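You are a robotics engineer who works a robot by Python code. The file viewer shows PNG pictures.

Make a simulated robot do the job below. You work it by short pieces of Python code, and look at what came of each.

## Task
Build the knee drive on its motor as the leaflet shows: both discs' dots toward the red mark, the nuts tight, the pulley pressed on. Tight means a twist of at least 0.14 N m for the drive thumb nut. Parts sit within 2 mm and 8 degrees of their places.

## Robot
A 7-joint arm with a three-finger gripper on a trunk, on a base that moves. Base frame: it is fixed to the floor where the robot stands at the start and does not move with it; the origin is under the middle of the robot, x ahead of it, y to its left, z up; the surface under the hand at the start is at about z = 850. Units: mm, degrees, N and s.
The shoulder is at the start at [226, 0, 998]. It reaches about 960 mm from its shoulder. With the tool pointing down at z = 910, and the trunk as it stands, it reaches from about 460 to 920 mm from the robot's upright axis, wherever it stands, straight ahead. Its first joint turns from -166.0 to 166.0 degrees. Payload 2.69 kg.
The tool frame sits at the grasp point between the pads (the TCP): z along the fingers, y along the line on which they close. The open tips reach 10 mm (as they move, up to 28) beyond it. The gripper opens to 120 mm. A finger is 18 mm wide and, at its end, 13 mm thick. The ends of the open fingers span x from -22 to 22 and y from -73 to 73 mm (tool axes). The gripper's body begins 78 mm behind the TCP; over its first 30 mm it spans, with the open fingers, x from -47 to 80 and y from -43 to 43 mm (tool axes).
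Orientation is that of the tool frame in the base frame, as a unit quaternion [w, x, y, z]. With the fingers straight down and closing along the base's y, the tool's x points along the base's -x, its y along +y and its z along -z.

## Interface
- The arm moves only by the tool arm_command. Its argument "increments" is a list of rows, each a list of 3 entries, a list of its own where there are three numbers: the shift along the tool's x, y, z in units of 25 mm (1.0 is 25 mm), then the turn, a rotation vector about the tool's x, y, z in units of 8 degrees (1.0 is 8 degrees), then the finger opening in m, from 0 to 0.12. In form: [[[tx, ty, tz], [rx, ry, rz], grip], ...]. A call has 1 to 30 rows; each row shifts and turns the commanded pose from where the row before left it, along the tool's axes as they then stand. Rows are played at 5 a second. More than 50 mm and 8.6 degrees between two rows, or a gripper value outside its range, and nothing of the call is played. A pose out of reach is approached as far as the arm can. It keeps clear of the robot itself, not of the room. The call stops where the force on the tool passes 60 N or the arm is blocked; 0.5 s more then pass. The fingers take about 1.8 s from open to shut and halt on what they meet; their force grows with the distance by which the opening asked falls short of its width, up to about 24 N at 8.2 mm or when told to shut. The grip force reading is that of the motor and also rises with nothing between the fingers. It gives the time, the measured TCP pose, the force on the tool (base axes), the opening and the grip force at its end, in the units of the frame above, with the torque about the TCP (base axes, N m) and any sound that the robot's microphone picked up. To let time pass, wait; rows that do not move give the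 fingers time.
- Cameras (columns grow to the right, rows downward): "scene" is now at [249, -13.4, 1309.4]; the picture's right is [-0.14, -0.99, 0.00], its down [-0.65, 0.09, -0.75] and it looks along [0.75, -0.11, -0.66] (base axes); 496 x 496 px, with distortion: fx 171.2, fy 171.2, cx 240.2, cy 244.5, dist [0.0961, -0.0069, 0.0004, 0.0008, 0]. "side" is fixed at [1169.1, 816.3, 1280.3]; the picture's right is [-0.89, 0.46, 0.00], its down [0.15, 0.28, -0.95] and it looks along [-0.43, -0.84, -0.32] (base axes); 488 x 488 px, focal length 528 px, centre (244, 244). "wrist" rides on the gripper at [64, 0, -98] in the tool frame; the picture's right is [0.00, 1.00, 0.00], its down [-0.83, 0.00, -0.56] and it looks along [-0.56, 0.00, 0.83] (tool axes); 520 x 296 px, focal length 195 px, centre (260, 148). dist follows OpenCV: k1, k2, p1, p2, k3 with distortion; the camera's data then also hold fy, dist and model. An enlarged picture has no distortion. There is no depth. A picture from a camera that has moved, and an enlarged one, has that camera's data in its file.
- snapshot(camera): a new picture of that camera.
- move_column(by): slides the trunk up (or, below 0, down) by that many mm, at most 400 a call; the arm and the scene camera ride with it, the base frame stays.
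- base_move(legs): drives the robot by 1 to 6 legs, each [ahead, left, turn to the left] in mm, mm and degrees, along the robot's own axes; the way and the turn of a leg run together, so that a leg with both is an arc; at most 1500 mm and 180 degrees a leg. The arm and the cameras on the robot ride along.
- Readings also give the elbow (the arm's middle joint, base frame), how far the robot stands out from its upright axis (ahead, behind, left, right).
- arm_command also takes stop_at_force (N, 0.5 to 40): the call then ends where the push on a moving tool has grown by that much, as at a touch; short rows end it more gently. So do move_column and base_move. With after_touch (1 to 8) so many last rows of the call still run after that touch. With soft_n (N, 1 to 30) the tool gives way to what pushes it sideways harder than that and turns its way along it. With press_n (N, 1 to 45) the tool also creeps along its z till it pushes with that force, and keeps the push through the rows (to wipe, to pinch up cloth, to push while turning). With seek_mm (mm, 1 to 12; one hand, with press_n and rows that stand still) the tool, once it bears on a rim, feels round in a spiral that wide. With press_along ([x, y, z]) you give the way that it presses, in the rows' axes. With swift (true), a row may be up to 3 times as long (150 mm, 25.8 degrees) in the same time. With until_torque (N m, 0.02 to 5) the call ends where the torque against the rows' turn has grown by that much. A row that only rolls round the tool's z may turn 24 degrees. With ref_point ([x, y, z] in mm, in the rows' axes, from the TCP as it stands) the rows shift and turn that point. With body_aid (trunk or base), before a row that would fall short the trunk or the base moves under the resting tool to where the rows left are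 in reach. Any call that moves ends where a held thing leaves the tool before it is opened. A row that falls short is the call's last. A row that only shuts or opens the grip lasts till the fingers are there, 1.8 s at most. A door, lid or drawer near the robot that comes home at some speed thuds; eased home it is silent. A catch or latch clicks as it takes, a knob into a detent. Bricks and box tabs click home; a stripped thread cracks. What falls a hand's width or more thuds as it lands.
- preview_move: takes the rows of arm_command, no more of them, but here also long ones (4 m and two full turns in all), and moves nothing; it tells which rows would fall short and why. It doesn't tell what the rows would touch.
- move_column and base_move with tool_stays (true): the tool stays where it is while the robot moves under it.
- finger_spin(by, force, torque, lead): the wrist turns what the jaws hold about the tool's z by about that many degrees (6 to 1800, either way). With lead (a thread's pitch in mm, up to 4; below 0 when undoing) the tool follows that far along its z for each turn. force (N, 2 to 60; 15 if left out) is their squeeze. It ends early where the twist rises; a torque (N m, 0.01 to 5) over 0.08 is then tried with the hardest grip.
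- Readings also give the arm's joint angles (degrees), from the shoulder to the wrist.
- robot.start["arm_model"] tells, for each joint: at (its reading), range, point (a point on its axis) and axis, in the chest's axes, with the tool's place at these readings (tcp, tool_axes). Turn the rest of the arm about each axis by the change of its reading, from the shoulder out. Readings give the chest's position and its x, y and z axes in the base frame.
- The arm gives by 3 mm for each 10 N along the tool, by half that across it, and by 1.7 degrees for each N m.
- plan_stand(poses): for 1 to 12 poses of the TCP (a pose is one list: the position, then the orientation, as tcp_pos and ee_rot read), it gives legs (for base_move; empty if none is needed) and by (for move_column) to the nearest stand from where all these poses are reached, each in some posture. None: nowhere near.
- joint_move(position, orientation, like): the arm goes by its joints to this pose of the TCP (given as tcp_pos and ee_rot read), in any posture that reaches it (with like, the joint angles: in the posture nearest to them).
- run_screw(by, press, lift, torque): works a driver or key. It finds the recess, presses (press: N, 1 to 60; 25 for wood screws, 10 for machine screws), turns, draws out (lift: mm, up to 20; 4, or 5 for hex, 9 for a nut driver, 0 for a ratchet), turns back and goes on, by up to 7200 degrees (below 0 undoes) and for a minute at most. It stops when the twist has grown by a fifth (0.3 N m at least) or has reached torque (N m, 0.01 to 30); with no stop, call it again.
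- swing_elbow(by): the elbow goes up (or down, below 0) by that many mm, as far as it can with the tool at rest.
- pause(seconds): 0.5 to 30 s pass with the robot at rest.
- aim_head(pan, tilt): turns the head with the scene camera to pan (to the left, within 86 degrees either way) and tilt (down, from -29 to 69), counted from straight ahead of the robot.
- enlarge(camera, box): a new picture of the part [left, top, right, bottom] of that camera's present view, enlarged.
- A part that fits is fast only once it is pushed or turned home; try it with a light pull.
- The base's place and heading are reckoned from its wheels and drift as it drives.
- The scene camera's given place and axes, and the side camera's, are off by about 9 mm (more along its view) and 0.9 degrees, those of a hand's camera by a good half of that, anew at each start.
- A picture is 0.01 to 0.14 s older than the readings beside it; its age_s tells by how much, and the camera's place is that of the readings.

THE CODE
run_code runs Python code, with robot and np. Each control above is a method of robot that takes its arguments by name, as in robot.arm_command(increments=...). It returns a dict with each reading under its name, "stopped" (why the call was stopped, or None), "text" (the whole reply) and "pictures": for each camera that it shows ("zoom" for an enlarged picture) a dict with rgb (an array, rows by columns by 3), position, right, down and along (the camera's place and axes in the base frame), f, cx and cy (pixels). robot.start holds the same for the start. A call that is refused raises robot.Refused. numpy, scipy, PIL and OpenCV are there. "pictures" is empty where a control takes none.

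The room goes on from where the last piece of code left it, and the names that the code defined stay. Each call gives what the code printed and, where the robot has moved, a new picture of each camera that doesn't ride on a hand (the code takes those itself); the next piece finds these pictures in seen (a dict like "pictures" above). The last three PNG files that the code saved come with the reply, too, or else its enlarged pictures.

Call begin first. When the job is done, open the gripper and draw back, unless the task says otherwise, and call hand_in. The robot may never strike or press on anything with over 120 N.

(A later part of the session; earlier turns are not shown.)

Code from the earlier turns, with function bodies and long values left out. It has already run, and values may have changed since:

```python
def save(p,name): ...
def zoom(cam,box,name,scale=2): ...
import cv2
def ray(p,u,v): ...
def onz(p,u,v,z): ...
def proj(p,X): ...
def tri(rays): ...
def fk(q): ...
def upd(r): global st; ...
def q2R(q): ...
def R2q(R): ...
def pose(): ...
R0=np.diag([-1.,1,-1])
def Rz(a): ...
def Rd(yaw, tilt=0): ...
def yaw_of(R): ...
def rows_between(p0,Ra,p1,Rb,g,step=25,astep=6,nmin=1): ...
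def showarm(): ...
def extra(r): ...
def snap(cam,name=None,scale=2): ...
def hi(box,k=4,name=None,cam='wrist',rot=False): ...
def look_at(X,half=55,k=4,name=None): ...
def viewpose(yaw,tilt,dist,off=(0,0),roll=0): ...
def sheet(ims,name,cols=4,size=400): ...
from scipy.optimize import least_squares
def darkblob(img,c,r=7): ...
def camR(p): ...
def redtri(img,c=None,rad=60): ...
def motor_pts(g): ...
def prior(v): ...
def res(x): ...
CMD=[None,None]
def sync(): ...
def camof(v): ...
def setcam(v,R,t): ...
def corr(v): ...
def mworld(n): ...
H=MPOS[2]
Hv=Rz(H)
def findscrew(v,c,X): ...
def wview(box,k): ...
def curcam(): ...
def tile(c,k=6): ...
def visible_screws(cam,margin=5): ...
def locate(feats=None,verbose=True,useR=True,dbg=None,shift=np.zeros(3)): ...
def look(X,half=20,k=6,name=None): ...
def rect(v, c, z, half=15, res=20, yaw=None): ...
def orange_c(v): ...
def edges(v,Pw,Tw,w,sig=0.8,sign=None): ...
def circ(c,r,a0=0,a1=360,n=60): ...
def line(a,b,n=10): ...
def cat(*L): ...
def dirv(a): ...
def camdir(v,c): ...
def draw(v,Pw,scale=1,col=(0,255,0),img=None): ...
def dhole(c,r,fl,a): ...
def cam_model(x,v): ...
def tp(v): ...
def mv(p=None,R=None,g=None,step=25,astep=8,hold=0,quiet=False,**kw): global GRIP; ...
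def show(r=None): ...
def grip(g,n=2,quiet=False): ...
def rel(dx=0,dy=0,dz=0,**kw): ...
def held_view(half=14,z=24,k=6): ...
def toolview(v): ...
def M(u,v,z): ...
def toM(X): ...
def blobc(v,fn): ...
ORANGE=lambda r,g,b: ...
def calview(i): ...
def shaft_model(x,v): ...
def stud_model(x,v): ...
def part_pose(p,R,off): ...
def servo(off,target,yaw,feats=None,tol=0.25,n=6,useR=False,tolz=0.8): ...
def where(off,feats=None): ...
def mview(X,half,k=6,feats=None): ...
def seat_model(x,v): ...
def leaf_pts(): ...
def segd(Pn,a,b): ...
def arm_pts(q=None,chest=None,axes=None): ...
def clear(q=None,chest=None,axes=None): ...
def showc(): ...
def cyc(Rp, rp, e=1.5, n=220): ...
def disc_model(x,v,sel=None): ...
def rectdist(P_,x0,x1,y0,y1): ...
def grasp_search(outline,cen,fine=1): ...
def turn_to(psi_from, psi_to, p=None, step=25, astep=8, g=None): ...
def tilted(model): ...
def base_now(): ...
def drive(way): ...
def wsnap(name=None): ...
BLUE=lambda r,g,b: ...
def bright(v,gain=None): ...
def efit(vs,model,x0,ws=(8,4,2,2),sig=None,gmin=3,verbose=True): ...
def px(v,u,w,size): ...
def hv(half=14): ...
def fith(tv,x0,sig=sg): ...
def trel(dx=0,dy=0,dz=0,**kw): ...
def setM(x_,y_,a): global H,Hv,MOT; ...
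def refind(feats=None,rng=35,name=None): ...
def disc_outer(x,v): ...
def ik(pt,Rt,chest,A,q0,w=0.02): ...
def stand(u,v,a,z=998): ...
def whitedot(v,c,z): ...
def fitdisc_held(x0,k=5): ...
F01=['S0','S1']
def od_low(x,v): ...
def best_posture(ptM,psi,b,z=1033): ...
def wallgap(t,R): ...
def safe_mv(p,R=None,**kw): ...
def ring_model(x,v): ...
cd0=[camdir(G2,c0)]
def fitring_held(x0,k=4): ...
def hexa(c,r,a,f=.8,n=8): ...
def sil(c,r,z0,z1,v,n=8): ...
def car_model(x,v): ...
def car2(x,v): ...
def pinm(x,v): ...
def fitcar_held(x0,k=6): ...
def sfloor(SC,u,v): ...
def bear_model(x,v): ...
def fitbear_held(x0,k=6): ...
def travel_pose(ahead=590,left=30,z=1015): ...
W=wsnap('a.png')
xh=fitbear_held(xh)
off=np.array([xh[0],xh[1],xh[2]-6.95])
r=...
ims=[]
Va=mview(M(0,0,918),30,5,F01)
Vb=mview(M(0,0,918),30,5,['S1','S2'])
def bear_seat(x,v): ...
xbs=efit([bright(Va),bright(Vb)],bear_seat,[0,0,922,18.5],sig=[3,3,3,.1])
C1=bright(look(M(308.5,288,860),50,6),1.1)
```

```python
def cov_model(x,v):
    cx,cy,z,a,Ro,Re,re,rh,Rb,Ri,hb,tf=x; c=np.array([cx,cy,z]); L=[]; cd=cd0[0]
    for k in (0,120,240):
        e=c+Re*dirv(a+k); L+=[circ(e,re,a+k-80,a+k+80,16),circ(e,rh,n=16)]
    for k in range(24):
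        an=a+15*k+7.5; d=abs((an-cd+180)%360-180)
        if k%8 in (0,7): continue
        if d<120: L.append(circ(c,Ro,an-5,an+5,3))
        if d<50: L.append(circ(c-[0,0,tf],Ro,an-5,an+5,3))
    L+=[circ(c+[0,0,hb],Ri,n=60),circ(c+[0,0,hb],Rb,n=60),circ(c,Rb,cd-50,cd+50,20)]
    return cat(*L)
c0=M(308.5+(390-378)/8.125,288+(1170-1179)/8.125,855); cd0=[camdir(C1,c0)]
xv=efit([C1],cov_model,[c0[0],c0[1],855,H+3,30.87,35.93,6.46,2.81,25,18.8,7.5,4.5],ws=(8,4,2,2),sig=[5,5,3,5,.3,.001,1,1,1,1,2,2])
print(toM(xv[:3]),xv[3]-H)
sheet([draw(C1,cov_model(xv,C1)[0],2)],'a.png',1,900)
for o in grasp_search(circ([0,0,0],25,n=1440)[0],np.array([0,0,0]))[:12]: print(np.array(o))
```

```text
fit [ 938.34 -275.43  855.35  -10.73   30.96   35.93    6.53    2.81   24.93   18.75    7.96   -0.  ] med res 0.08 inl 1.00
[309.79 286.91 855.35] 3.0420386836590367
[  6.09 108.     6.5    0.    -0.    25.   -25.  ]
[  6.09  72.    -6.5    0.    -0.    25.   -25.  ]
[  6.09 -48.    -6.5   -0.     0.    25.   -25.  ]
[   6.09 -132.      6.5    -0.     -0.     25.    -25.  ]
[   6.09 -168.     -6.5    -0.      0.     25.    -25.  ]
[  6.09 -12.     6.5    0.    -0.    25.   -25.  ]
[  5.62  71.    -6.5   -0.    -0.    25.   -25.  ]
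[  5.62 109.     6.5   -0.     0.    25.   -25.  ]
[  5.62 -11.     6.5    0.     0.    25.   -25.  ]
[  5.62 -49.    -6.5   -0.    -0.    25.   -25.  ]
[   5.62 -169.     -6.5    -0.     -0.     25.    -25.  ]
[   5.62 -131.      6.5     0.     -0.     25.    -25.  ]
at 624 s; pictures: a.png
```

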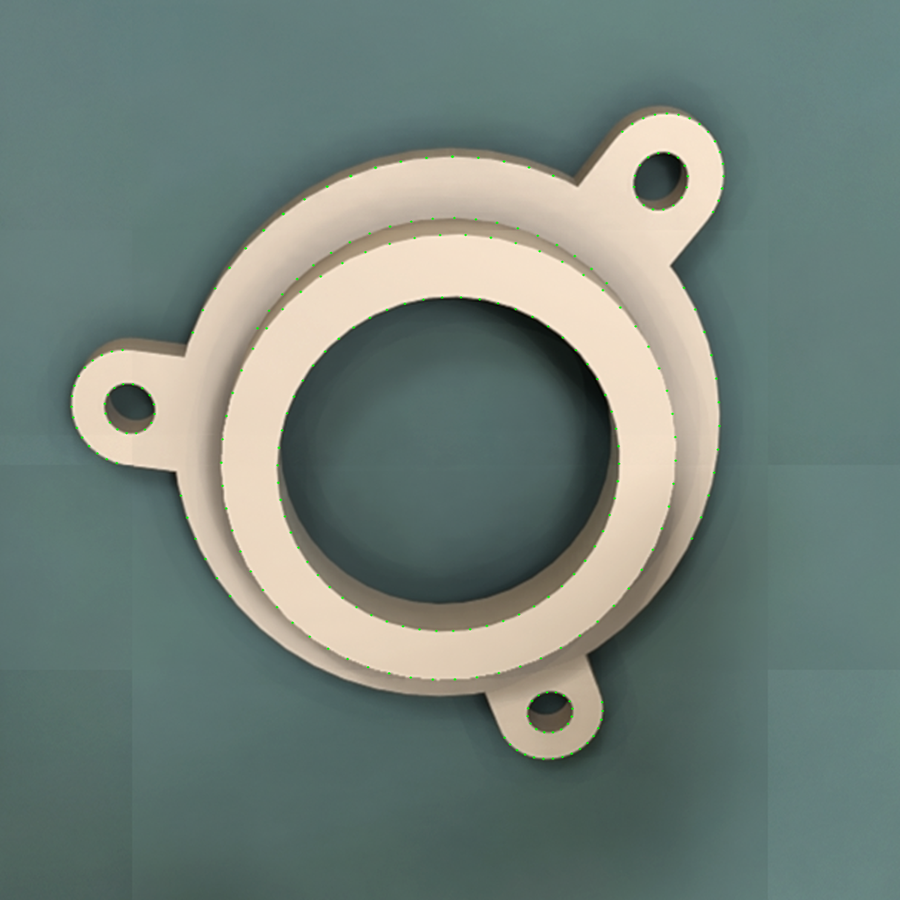

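```python
VD=[30.93,35.93,6.5,2.81,24.93,18.75,7.96,4.8]
psi=xv[3]-H-12; tgt=xv[:3]+6.3*dirv(H+psi); tgt[2]=900
grip(0.058,2,True); assert safe_mv(tgt,Rd(H+psi)); mv(hold=2,quiet=True)
ims=[]
def fitcov_held(x0,k=4):
    p,R=pose(); v=bright(look(p+R@R0@np.array(x0[:3]),46,k),1.1); tv=toolview(v); cd0[0]=180
    x=efit([tv],tilted(cov_model),list(x0[:4])+VD+list(x0[-2:]),ws=(8,5,3,2,2),sig=[5,5,5,5,.02,.001,.05,.05,.02,.02,.05,.1,3,3],verbose=False)
    ims.append(draw(tv,tilted(cov_model)(x,tv)[0]))
    print('  cover in hand',x[:4],'tilt',x[-2:]); return x
xh=fitcov_held([-6.3,0,855.3-pose()[0][2],12,0,0])
trel(xh[0]+6.4,xh[1],0,quiet=True,hold=1); grip(0.055,1,True)
r=rel(dz=xh[2]+27.5,step=1,stop_at_force=3,hold=2)
xh=fitcov_held([-6.4,0,-28,12,0,0])
sheet(ims,'a.png',2,750)
```

```text
p [ 942.7 -277.2  899.7] yaw -22.49 z [ 0.1 -0.1] F [0.5, 0.4, -0.4] T [-0.02, 0.0, 0.02] op 58.5 gf 0.0 stop 
clear upper,fore,hand,fingers,cam [239. 218. 288. 262. 219.] elbow M [  88.    9. 1083.] q [1.8, 101.9, -89.0, 58.0, -80.6, 97.1, -114.8]
Traceback (most recent call last):
  File "code89", line 10, in <module>
    xh=fitcov_held([-6.3,0,855.3-pose()[0][2],12,0,0])
  File "code89", line 7, in fitcov_held
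    x=efit([tv],tilted(cov_model),list(x0[:4])+VD+list(x0[-2:]),ws=(8,5,3,2,2),sig=[5,5,5,5,.02,.001,.05,.05,.02,.02,.05,.1,3,3],verbose=False)
  File "code46", line 10, in efit
    s=least_squares(f,x); x=s.x
  File "code46", line 6, in f
    o=np.concatenate([((proj(v,model(x,v)[0])-e[0])*e[1]).sum(1)*np.clip(e[2]/10,0,1)*(e[2]>gmin) for v,e in zip(vs,E)])
                        ~~~~~~~~~~~~~~~~~~~~~^~~~~
ValueError: operands could not be broadcast together with shapes (287,2) (290,2)
at 627 s; pictures: scene, side, 1063_zoom.png, 1064_zoom.png
```

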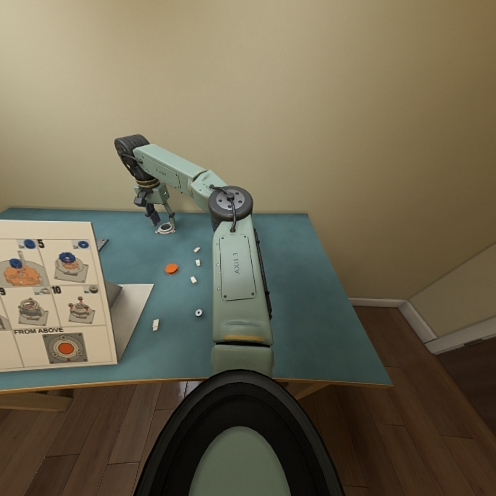

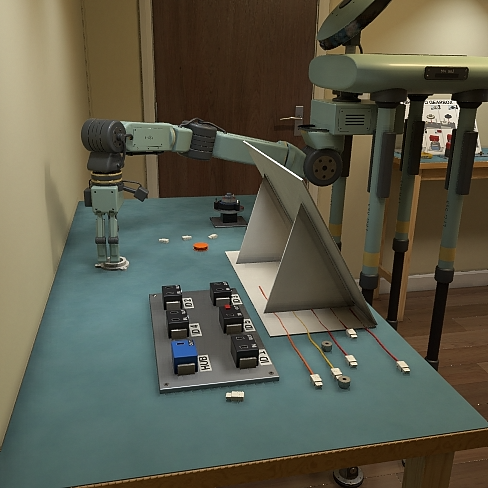

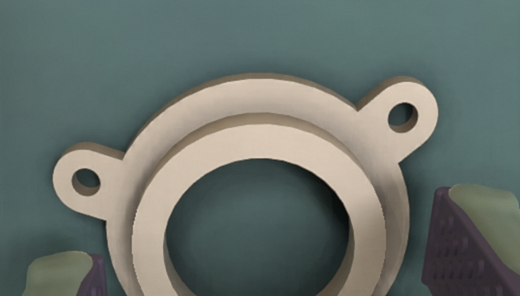

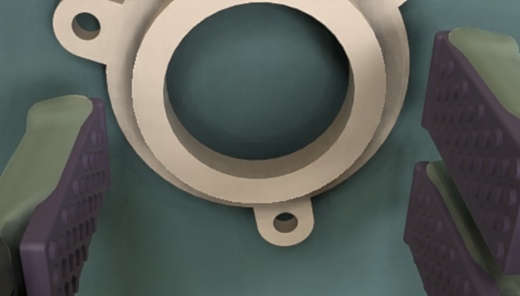

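```python
def cov_model(x,v):
    cx,cy,z,a,Ro,Re,re,rh,Rb,Ri,hb,tf=x; c=np.array([cx,cy,z]); L=[]; cd=cd0[0]; a0=cd0[1]
    for k in (0,120,240):
        e=c+Re*dirv(a+k); L+=[circ(e,re,a+k-80,a+k+80,16),circ(e,rh,n=16)]
    for k in range(24):
        an=a+15*k+7.5; d=abs((a0+15*k+7.5-cd+180)%360-180)
        if k%8 in (0,7): continue
        if d<70: L.append(circ(c,Ro,an-5,an+5,3))
    L+=[circ(c+[0,0,hb],Ri,n=60),circ(c+[0,0,hb],Rb,n=60),circ(c,Rb,cd-50,cd+50,20)]
    return cat(*L)
cd0=[180,12]; ims=[]
xh=fitcov_held([-6.3,0,855.3-pose()[0][2],12,0,0])
trel(xh[0]+6.4,xh[1],0,quiet=True,hold=1); grip(0.055,1,True)
r=rel(dz=xh[2]+27.5,step=1,stop_at_force=3,hold=2)
xh=fitcov_held([-6.4,0,-28,12,0,0])
sheet(ims,'a.png',2,750)
```

```text
cover in hand [ -4.92  -0.61 -44.31  11.83] tilt [0.1  0.25]
p [ 945.2 -279.3  883.8] yaw -22.49 z [ 0.1 -0.1] F [-0.36, -0.31, -0.51] T [0.02, -0.02, -0.02] op 54.2 gf 0.1 stop 
  cover in hand [ -7.15   0.45 -28.38  11.8 ] tilt [0.1  0.22]
at 632 s; pictures: scene, side, a.png
```

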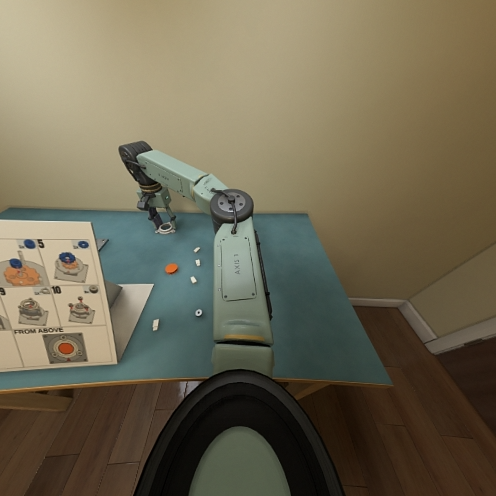

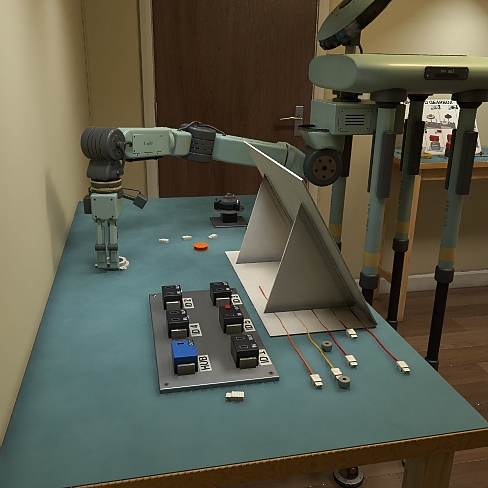

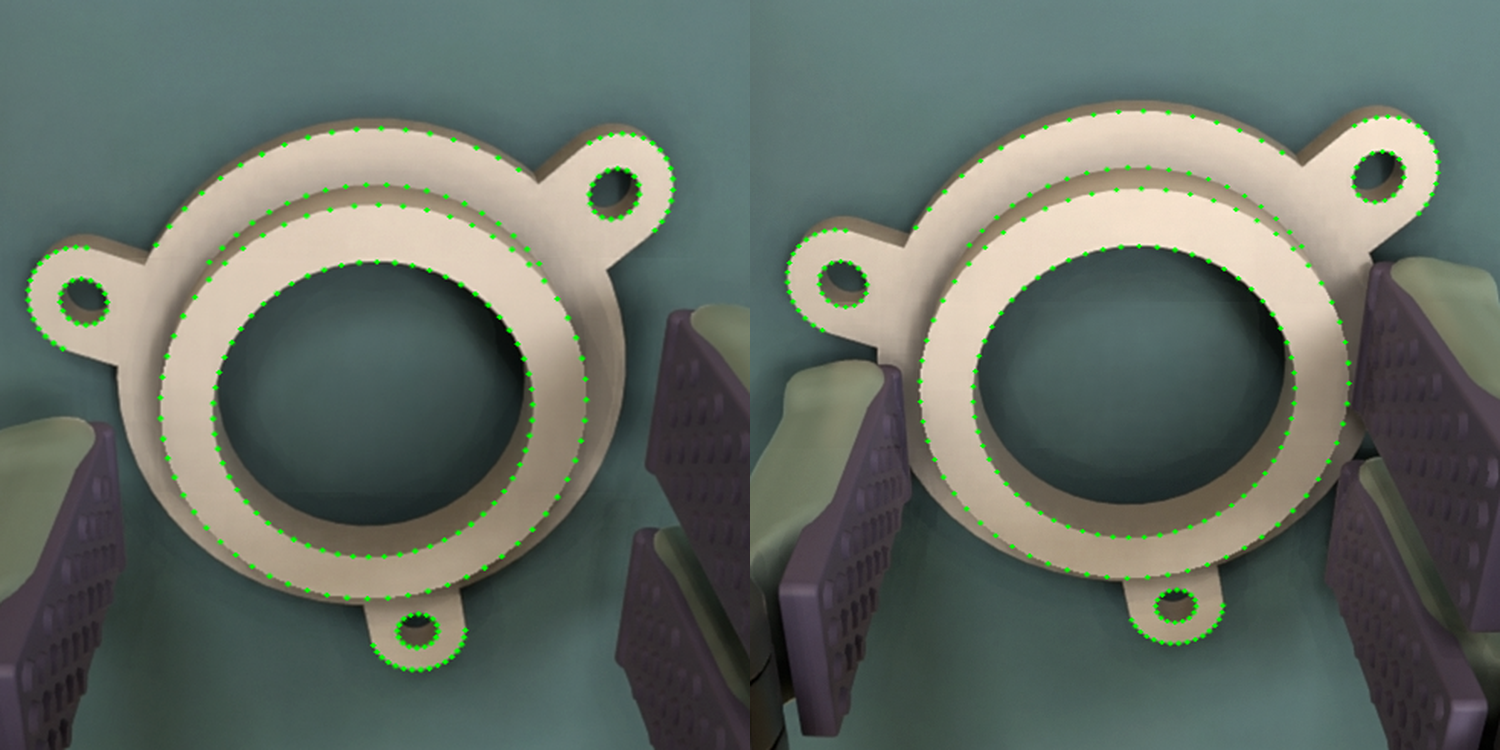

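```python
trel(-0.7,0.3,0.3,quiet=True,hold=3); ims=[]; xh=fitcov_held(xh)
grip(0.0515,2,True); grip(0.045,3)
rel(dz=2.5,step=1,hold=2); xh=fitcov_held(xh)
upd(robot.pause(seconds=4)); show(); xh=fitcov_held(xh)
sheet(ims[-2:],'a.png',2,700)
```

```text
cover in hand [ -7.15   0.43 -28.49  11.81] tilt [0.09 0.23]
p [ 944.9 -278.8  883.9] yaw -22.49 z [ 0.2 -0.2] F [-0.23, -0.1, 0.02] T [0.06, -0.03, 0.01] op 48.7 gf 9.1 stop 
p [ 944.7 -278.1  885.8] yaw -22.49 z [ 0.2 -0.2] F [-0.55, 0.35, -0.03] T [-0.02, 0.01, 0.02] op 48.7 gf 8.8 stop 
  cover in hand [ -6.65  -0.04 -28.47  11.9 ] tilt [0.09 0.25]
p [ 944.7 -278.2  885.7] yaw -22.49 z [ 0.2 -0.2] F [0.07, 0.05, -0.23] T [-0.03, 0.0, 0.02] op 48.7 gf 8.8 stop 
  cover in hand [ -6.65  -0.04 -28.47  11.91] tilt [0.09 0.25]
at 640 s; pictures: scene, side, a.png
```

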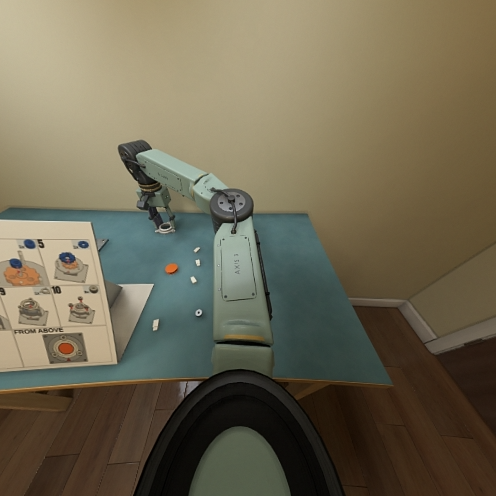

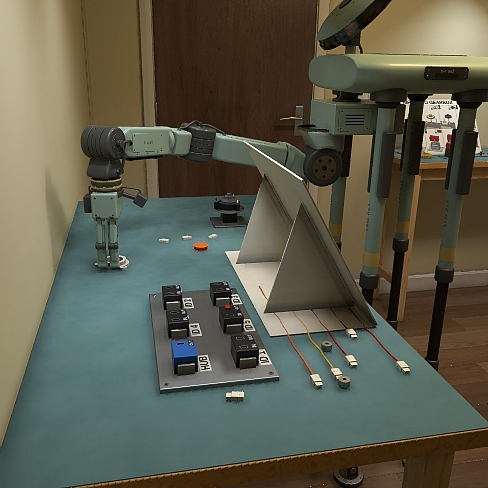

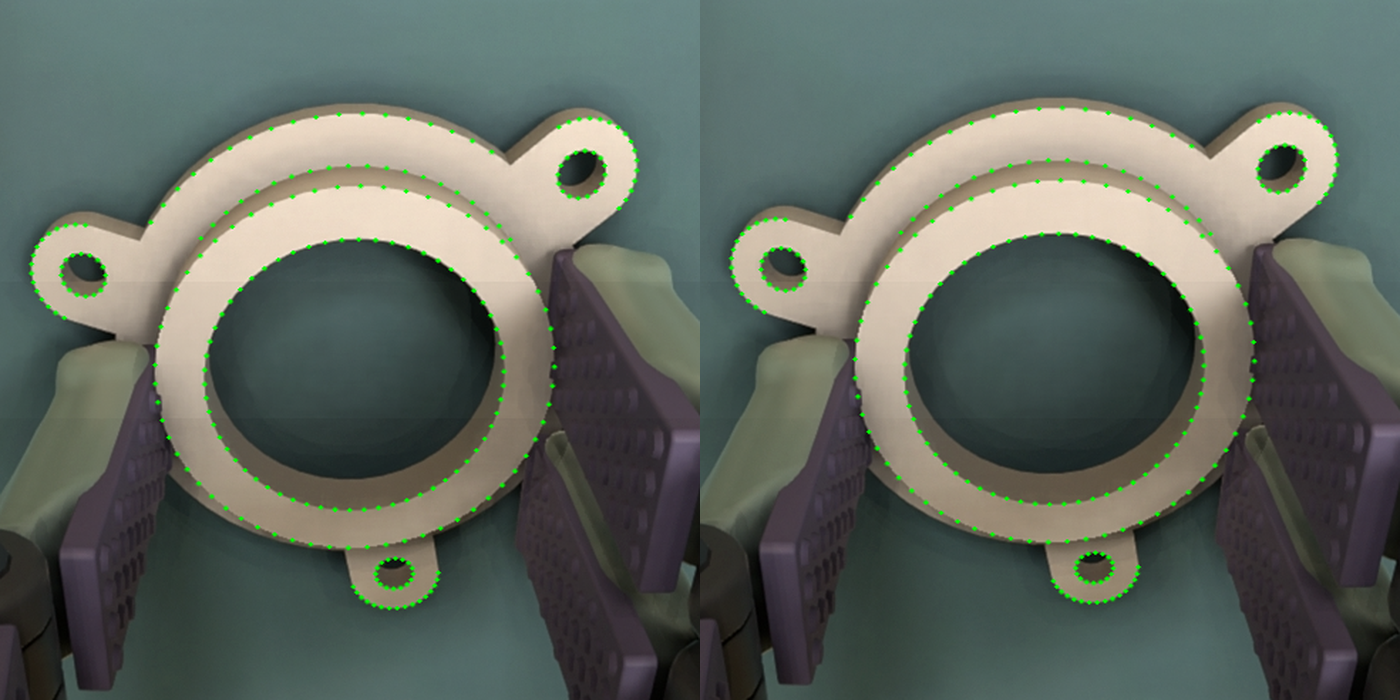

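```python
grip(0.044,1,True); rel(dz=15,step=4,quiet=True)
assert safe_mv(CMD[0]+Hv@[-10,-10,85],step=12) and safe_mv(M(105,20,1000),Rd(H-12),step=15)
drive([(-585,-30,0)]); mv(M(6,-1,990),step=10,hold=3,quiet=True)
refind(F01,20)
ims=[]; xh=fitcov_held(xh)
off=np.array([xh[0],xh[1],xh[2]-5])
p,R=servo(off,M(0,0,941),H-xh[3],F01,tol=.8,n=3)
r=rel(dz=-14,step=2,stop_at_force=3,hold=3); assert not r['stopped']
p,R=servo(off,M(0,0,926.5),H-xh[3],F01,tol=.3,n=5)
zoom('side',[208,175,252,219],'c.png',1.5)
for dz in (-7,-12):
    r=rel(dz=dz,step=.7,stop_at_force=4,hold=2); X=where(off,F01)
    if r['stopped']: break
xh2=fitcov_held(xh); sheet(ims,'a.png',2,700)
zoom('side',[208,175,252,219],'b.png',1.5);
```

```text
p [ 933.5 -285.   984.8] yaw -22.49 z [ 0.2 -0.2] F [0.2, 0.9, -0.6] T [-0.01, 0.01, 0.04] op 48.7 gf 11.6 stop 
clear upper,fore,hand,fingers,cam [232. 216. 283. 275. 207.] elbow M [  77.   14. 1125.] q [1.0, 108.5, -85.8, 53.7, -77.4, 104.1, -116.7]
p [ 677.5 -485.5 1000.4] yaw -25.43 z [-0.  -0.1] F [0.6, -0.5, -0.3] T [0.03, 0.03, -0.04] op 48.7 gf 11.8 stop 
clear upper,fore,hand,fingers,cam [321. 263. 237. 241. 207.] elbow M [ -56. -285. 1124.] q [57.3, 105.9, -62.7, 117.5, -62.5, 105.4, -100.9]
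base [-589.28  -29.9    -0.33] tcp M [  11.54   -3.2  1001.8 ] op 48.7 11.8 None
  coarse [ 0.36 -0.62  0.62 -0.8 ]
  motor [ 568.65 -479.46  -13.59] screw distance 83.77820884505475
  cover in hand [ -6.63  -0.04 -28.54  11.93] tilt [0.05 0.24]
  servo err (M axes) [  1.37  -1.5  -15.38] yaw err -0.17 tilt [ 0.1  -0.18]
  servo err (M axes) [-0.59 -0.65  0.1 ] yaw err -0.16 tilt [ 0.01 -0.09]
  servo err (M axes) [0.36 0.38 0.16] yaw err -0.17 tilt [-0.01 -0.06]
p [ 574.8 -482.   959.2] yaw -25.43 z [-0.  -0.1] F [-0.2, -0.36, 0.16] T [0.04, -0.02, -0.02] op 48.7 gf 11.5 stop 
  servo err (M axes) [-0.1   0.43 -0.05] yaw err -0.17 tilt [ 0.08 -0.1 ]
  servo err (M axes) [-0.11  0.43 -0.11] yaw err -0.17 tilt [ 0.08 -0.1 ]
  servo err (M axes) [-0.1   0.44 -0.1 ] yaw err -0.17 tilt [ 0.08 -0.1 ]
  servo err (M axes) [-0.13 -0.59  0.  ] yaw err -0.15 tilt [ 0.05 -0.14]
  servo err (M axes) [-0.13 -0.6  -0.01] yaw err -0.15 tilt [ 0.05 -0.14]
p [ 575.  -483.2  952.6] yaw -25.43 z [-0.  -0.1] F [0.24, -0.34, -0.36] T [0.04, -0.02, 0.0] op 48.7 gf 11.7 stop 
  part at [ -0.3    0.16 919.71] yaw-H -11.75 tilt [ 0.04 -0.09]
p [ 574.7 -483.3  944.5] yaw -25.43 z [-0.  -0.1] F [0.0, -0.3, 0.7] T [-0.01, 0.03, 0.0] op 48.7 gf 11.8 stop stopped in row 16: the force on the tool changed by as much as was asked; the commanded pose now lies on the r
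  part at [ -0.33  -0.13 911.02] yaw-H -11.76 tilt [ 0.07 -0.12]
  cover in hand [ -6.62  -0.04 -28.51  12.02] tilt [0.1  0.09]
at 670 s; pictures: scene, side, c.png, a.png, b.png
```

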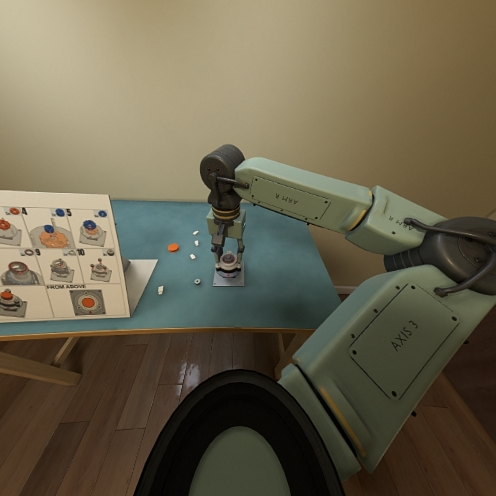

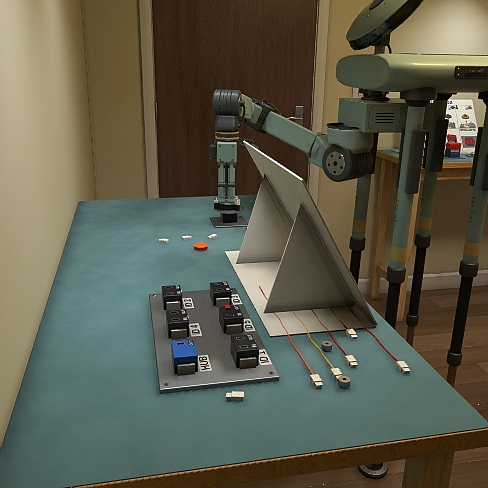

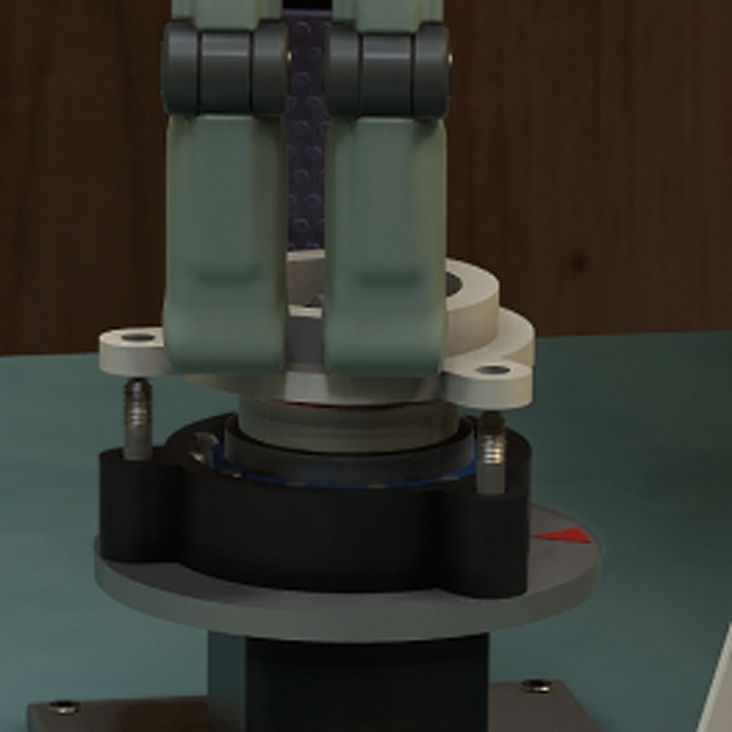

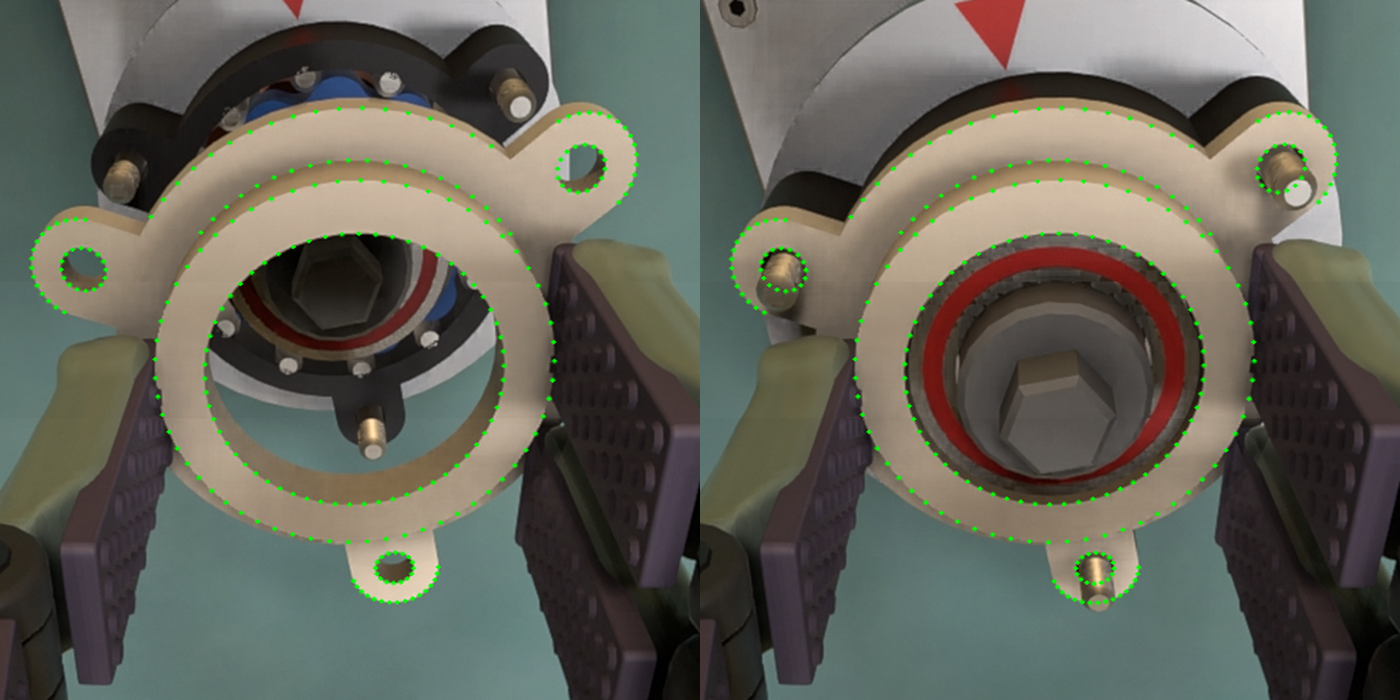

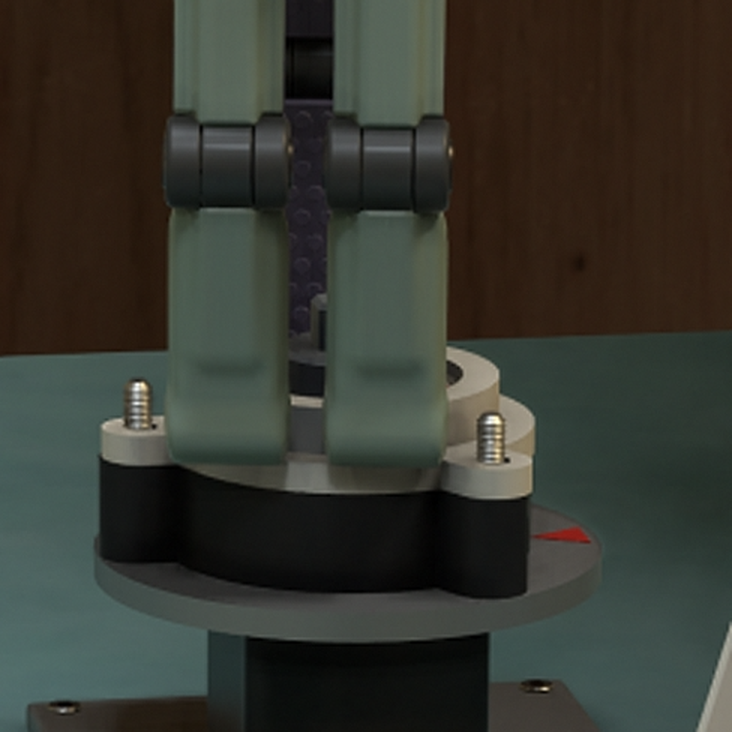

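```python
grip(0.056,2); rel(dz=15,step=3,quiet=True,stop_at_force=4); rel(dz=28,step=10,hold=2,quiet=True); grip(0.07,2,True)
Va=mview(M(0,0,918),48,5,F01); cd0=[H+168,H]; c=M(0,0,916)
xvs=efit([bright(Va,1.1)],tilted(cov_model),[c[0],c[1],c[2],H]+VD+[0,0],ws=(8,5,3,2,2),sig=[5,5,5,5,.02,.001,.05,.05,.02,.02,.05,.1,3,3]); print(toM(xvs[:3]),xvs[3]-H)
W=wsnap('b.png')
mv(M(-35,100,985),Rd(H),hold=1,quiet=True); mv(M(-35,100,925),hold=3); showc()
N1=bright(look(M(-42,98,858),25,6),1)
mv(M(-42,108,925),Rd(H-90),hold=3); N2=bright(look(M(-42,98,858),25,6),1)
sheet([N1['rgb'],N2['rgb']],'a.png',2,700)
```

```text
p [ 575.2 -483.5  944.6] yaw -25.43 z [-0.  -0.1] F [-0.26, 0.09, 0.2] T [-0.01, -0.01, 0.0] op 56.6 gf 0.0 stop 
fit [ 568.23 -479.6   916.03  -13.34   30.93   35.93    6.51    2.84   24.93   18.76    7.94    4.8     0.06   -0.1 ] med res 0.10 inl 0.95
[ -0.38  -0.24 916.03] 0.2530305235829662
p [ 558.8 -372.5  924.8] yaw -13.78 z [ 0.3 -0.3] F [0.06, -0.02, -0.13] T [-0.02, -0.02, -0.01] op 70.3 gf 0.1 stop 
clear upper,fore,hand,fingers,cam [392. 159. 142. 142. 142.] elbow M [ -99. -254. 1130.] q [45.0, 107.6, -72.6, 127.8, -65.9, 92.4, -94.5]
p [ 553.3 -362.1  923.9] yaw -103.65 z [0.1 0.1] F [0.13, 0.32, -0.51] T [0.0, -0.01, 0.03] op 70.3 gf 0.1 stop
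at 680 s; pictures: scene, side, b.png, a.png
```

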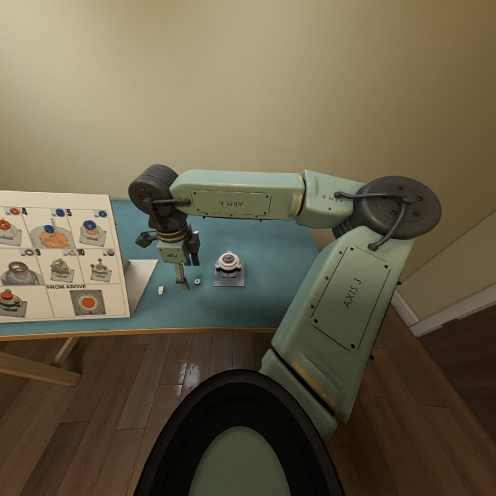

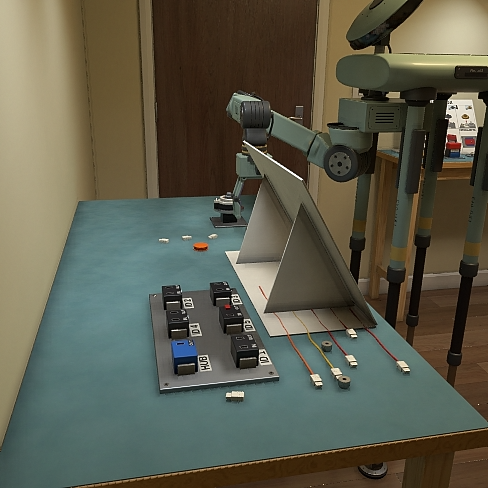

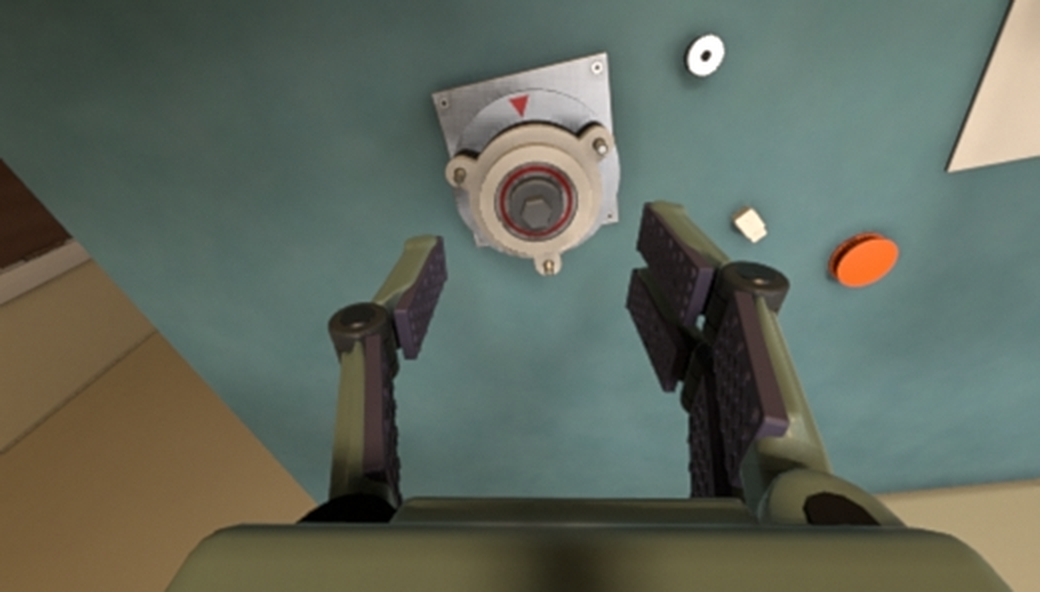

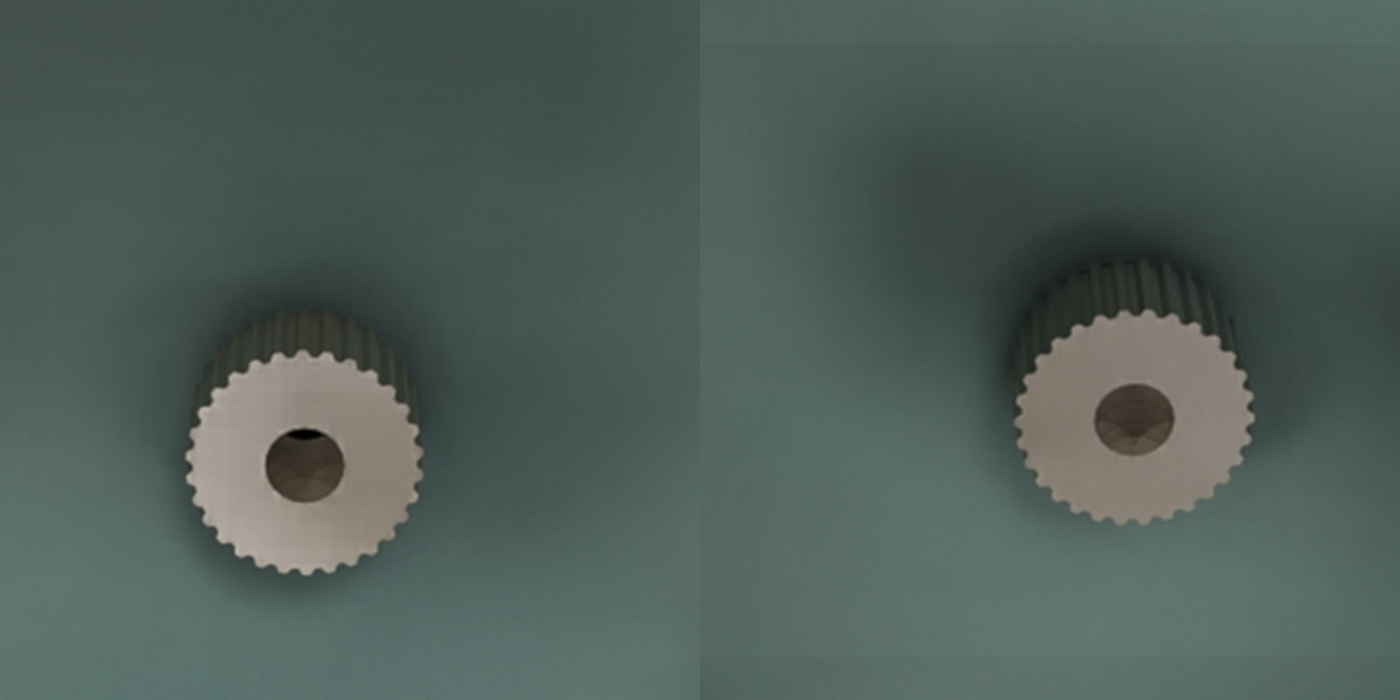

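```python
Xn,e_=tri([ray(N1,*px(N1,305,465,700)),ray(N2,*px(N2,434,419,700))]); print(toM(Xn),e_)
def nut_model(x,v):
    cx,cy,z,Rm,rh=x; c=np.array([cx,cy,z]); cd=camdir(v,c)
    return cat(circ(c,Rm,n=90),circ(c,rh,n=40))
def blurv(v,s): 
    v=dict(v); v['_s']=cv2.GaussianBlur(np.sqrt(v['rgb'].astype(np.float32))*16,(0,0),s); return v
xn=efit([N1,N2],nut_model,[*Xn,7.9,2.75],ws=(6,4,3,3),sig=[3,3,3,1,1])
for v in (N1,N2):
    im=rect(v,xn,xn[2],10,40); g=im.astype(float).mean(2); yy,xx=np.mgrid[:800,:800]; rr=np.hypot(xx-399.5,yy-399.5)/40; th=np.median(g[(rr>5)&(rr<7)])*.8
    print([(r_,round(float((g[(rr>r_)&(rr<r_+.1)]>th).mean()),2)) for r_ in np.arange(7.4,8.7,.15).round(2)])
for v,(u,w) in ((N1,(305,310)),(N2,(432,260))):
    o,d=ray(v,*px(v,u,w,700)); q=xn[:2]+8.1*dirv(camdir(v,xn))[:2]; t=(q-o[:2])@d[:2]/(d[:2]@d[:2]); print('bottom z',(o+t*d)[2])
sheet([draw(v,nut_model(xn,v)[0],2) for v in (N1,N2)],'a.png',2,600)
```

```text
[-36.69  95.07 863.05] [np.float64(0.3032455352634161), np.float64(0.3032455352631474)]
fit [ 555.29 -378.41  862.94    8.25    2.77] med res 1.19 inl 0.40
[(np.float64(7.4), 1.0), (np.float64(7.55), 0.92), (np.float64(7.7), 0.84), (np.float64(7.85), 0.74), (np.float64(8.0), 0.6), (np.float64(8.15), 0.48), (np.float64(8.3), 0.37), (np.float64(8.45), 0.24), (np.float64(8.6), 0.16)]
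[(np.float64(7.4), 1.0), (np.float64(7.55), 1.0), (np.float64(7.7), 0.99), (np.float64(7.85), 0.88), (np.float64(8.0), 0.74), (np.float64(8.15), 0.53), (np.float64(8.3), 0.33), (np.float64(8.45), 0.17), (np.float64(8.6), 0.03)]
bottom z 854.7682029395272
bottom z 853.6732330029811
at 680 s; pictures: a.png
```

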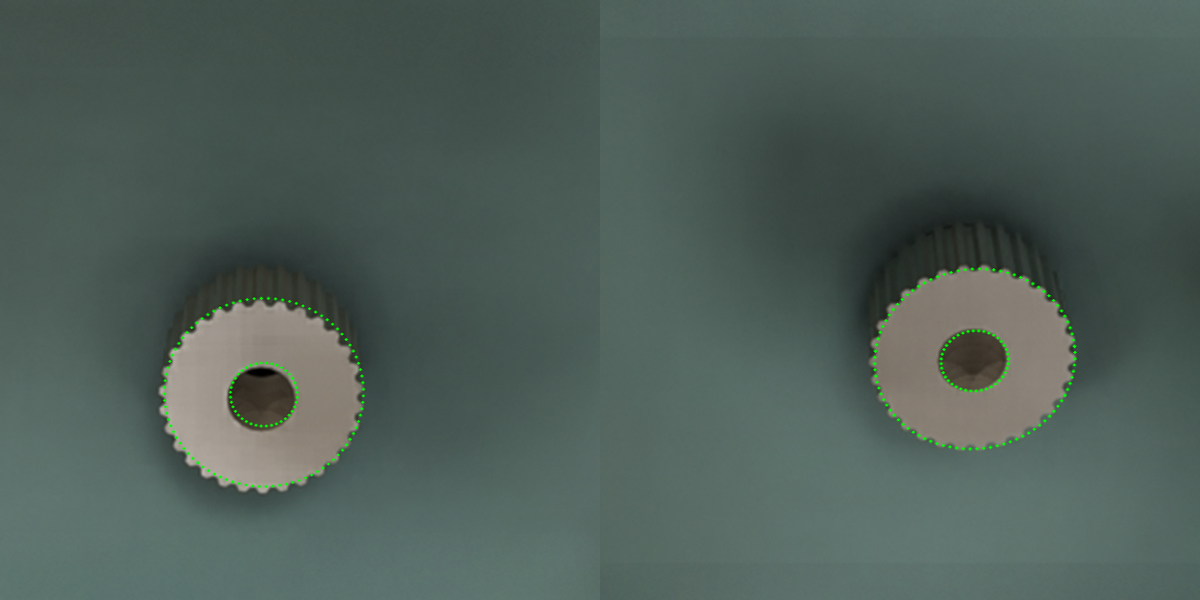

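```python
NS=zoom('side',[330,368,358,396],'a.png',2); print({k:v for k,v in NS.items() if k!='rgb'})
NS2=zoom('side',[313,333,341,361],'b.png',2)
```

```text
{'position': array([1169.1,  816.3, 1280.3]), 'right': array([-0.89,  0.46,  0.  ]), 'down': array([ 0.15,  0.28, -0.95]), 'along': array([-0.43, -0.84, -0.32]), 'f': 8441.6, 'cx': -1356.0, 'cy': -1964.0, 'age_s': 0.123}
at 680 s; pictures: a.png, b.png
```

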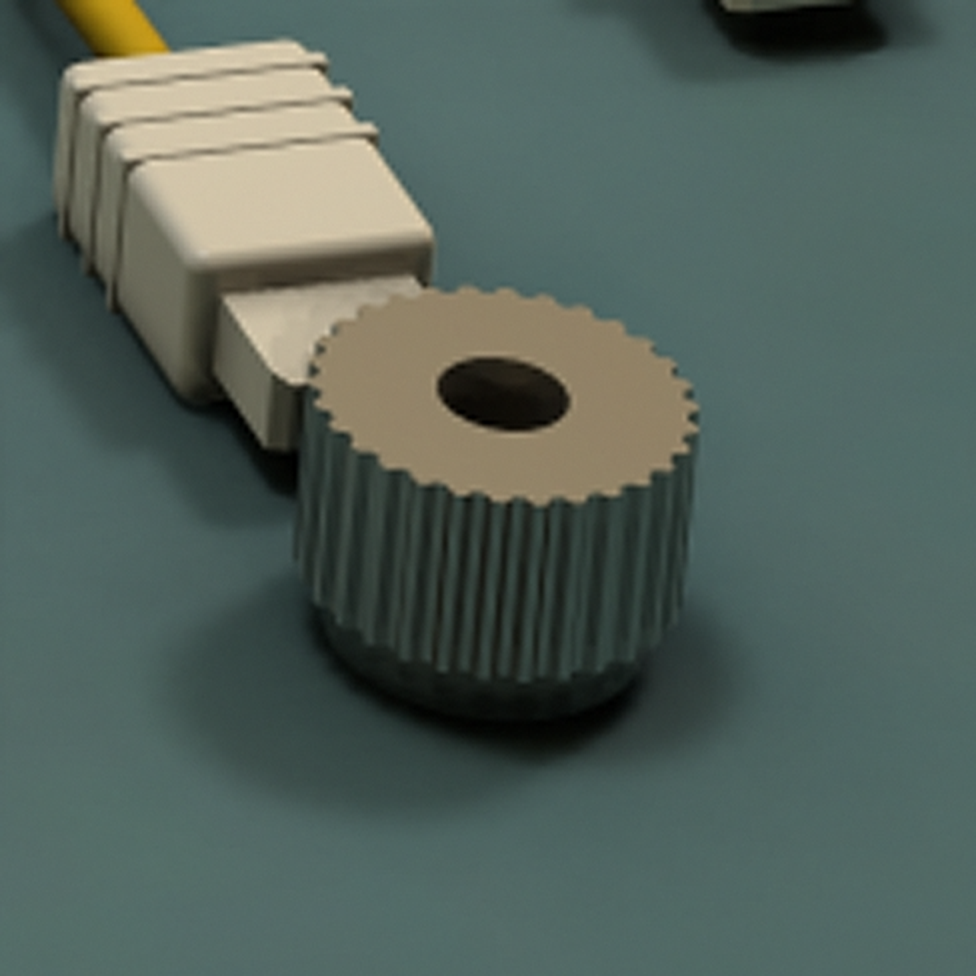

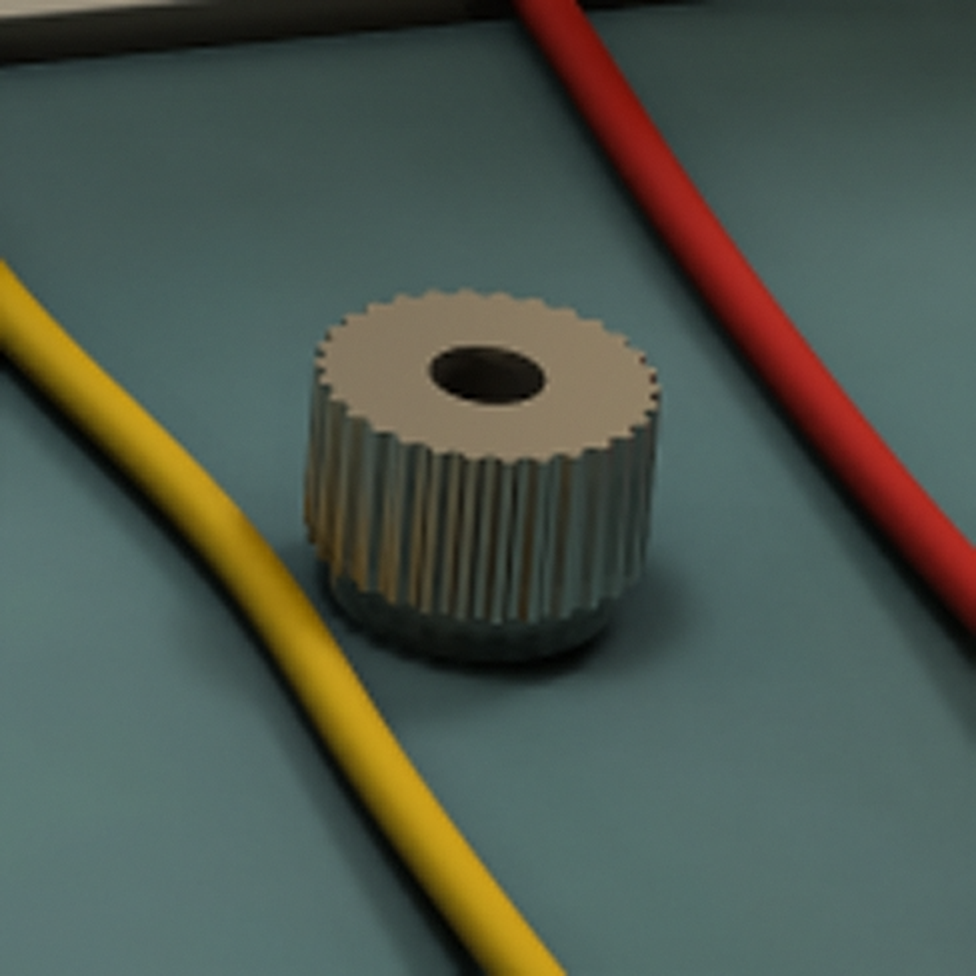

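```python
def knurl(v,c,z):
    # centre, mean radius, count and phase of the ribs from the top face's outline
    c=np.array([c[0],c[1],z],float)
    for it in range(3):
        Pw,Tw=circ(c,2.8,n=48); e,n_,g=edges(v,Pw,Tw,[8,4,2][it]); Q=np.array([onz(v,*a,z) for a in e])
        s=least_squares(lambda x:(np.hypot(*(Q[:,:2]-x[:2]).T)-x[2])*np.clip(g/10,0,1),[c[0],c[1],2.8],loss='cauchy',f_scale=.08).x; c[:2]=s[:2]
    a=np.arange(720)/2; ring=c+8.2*np.array([dirv(t) for t in a]); uv=proj(v,ring).astype(np.float32)
    val=cv2.remap(v['rgb'].astype(np.float32).mean(2),uv[None,:,0],uv[None,:,1],cv2.INTER_LINEAR)[0]
    F=np.fft.rfft(val-val.mean()); k=20+np.argmax(np.abs(F[20:50])); return c,s[2],k,(-np.degrees(np.angle(F[32]))/32)%11.25
for v in (N1,N2): print(knurl(v,xn,862))
def nut_model(x,v):
    cx,cy,z,a,Rr,rr,rh=x; c=np.array([cx,cy,z]); L=[circ(c,rh,n=40)]
    for k in range(32): an=a+11.25*k; L.append(circ(c+Rr*dirv(an),rr,an-35,an+35,3))
    return cat(*L)
ims=[]
for v in (N1,N2):
    c,rh,k,ph=knurl(v,xn,862); x_=efit([v],nut_model,[c[0],c[1],862,ph,8,.5,2.8],ws=(2,2,2),sig=[1,1,.001,3,.5,.001,.3]); ims.append(draw(v,nut_model(x_,v)[0],4)[500:1300,300:1200])
sheet(ims,'a.png',2,700)
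```

```text
(array([ 556.02, -378.81,  862.  ]), np.float64(2.7957927993853757), np.int64(30), np.float32(8.625244))
(array([ 555.06, -378.76,  862.  ]), np.float64(2.8201568053160164), np.int64(30), np.float32(10.62767))
fit [ 556.01 -378.81  862.      8.76    7.89    0.5     2.8 ] med res 0.63 inl 0.64
fit [ 555.07 -378.76  862.     10.3     7.92    0.5     2.82] med res 0.58 inl 0.62
at 680 s; pictures: a.png
```

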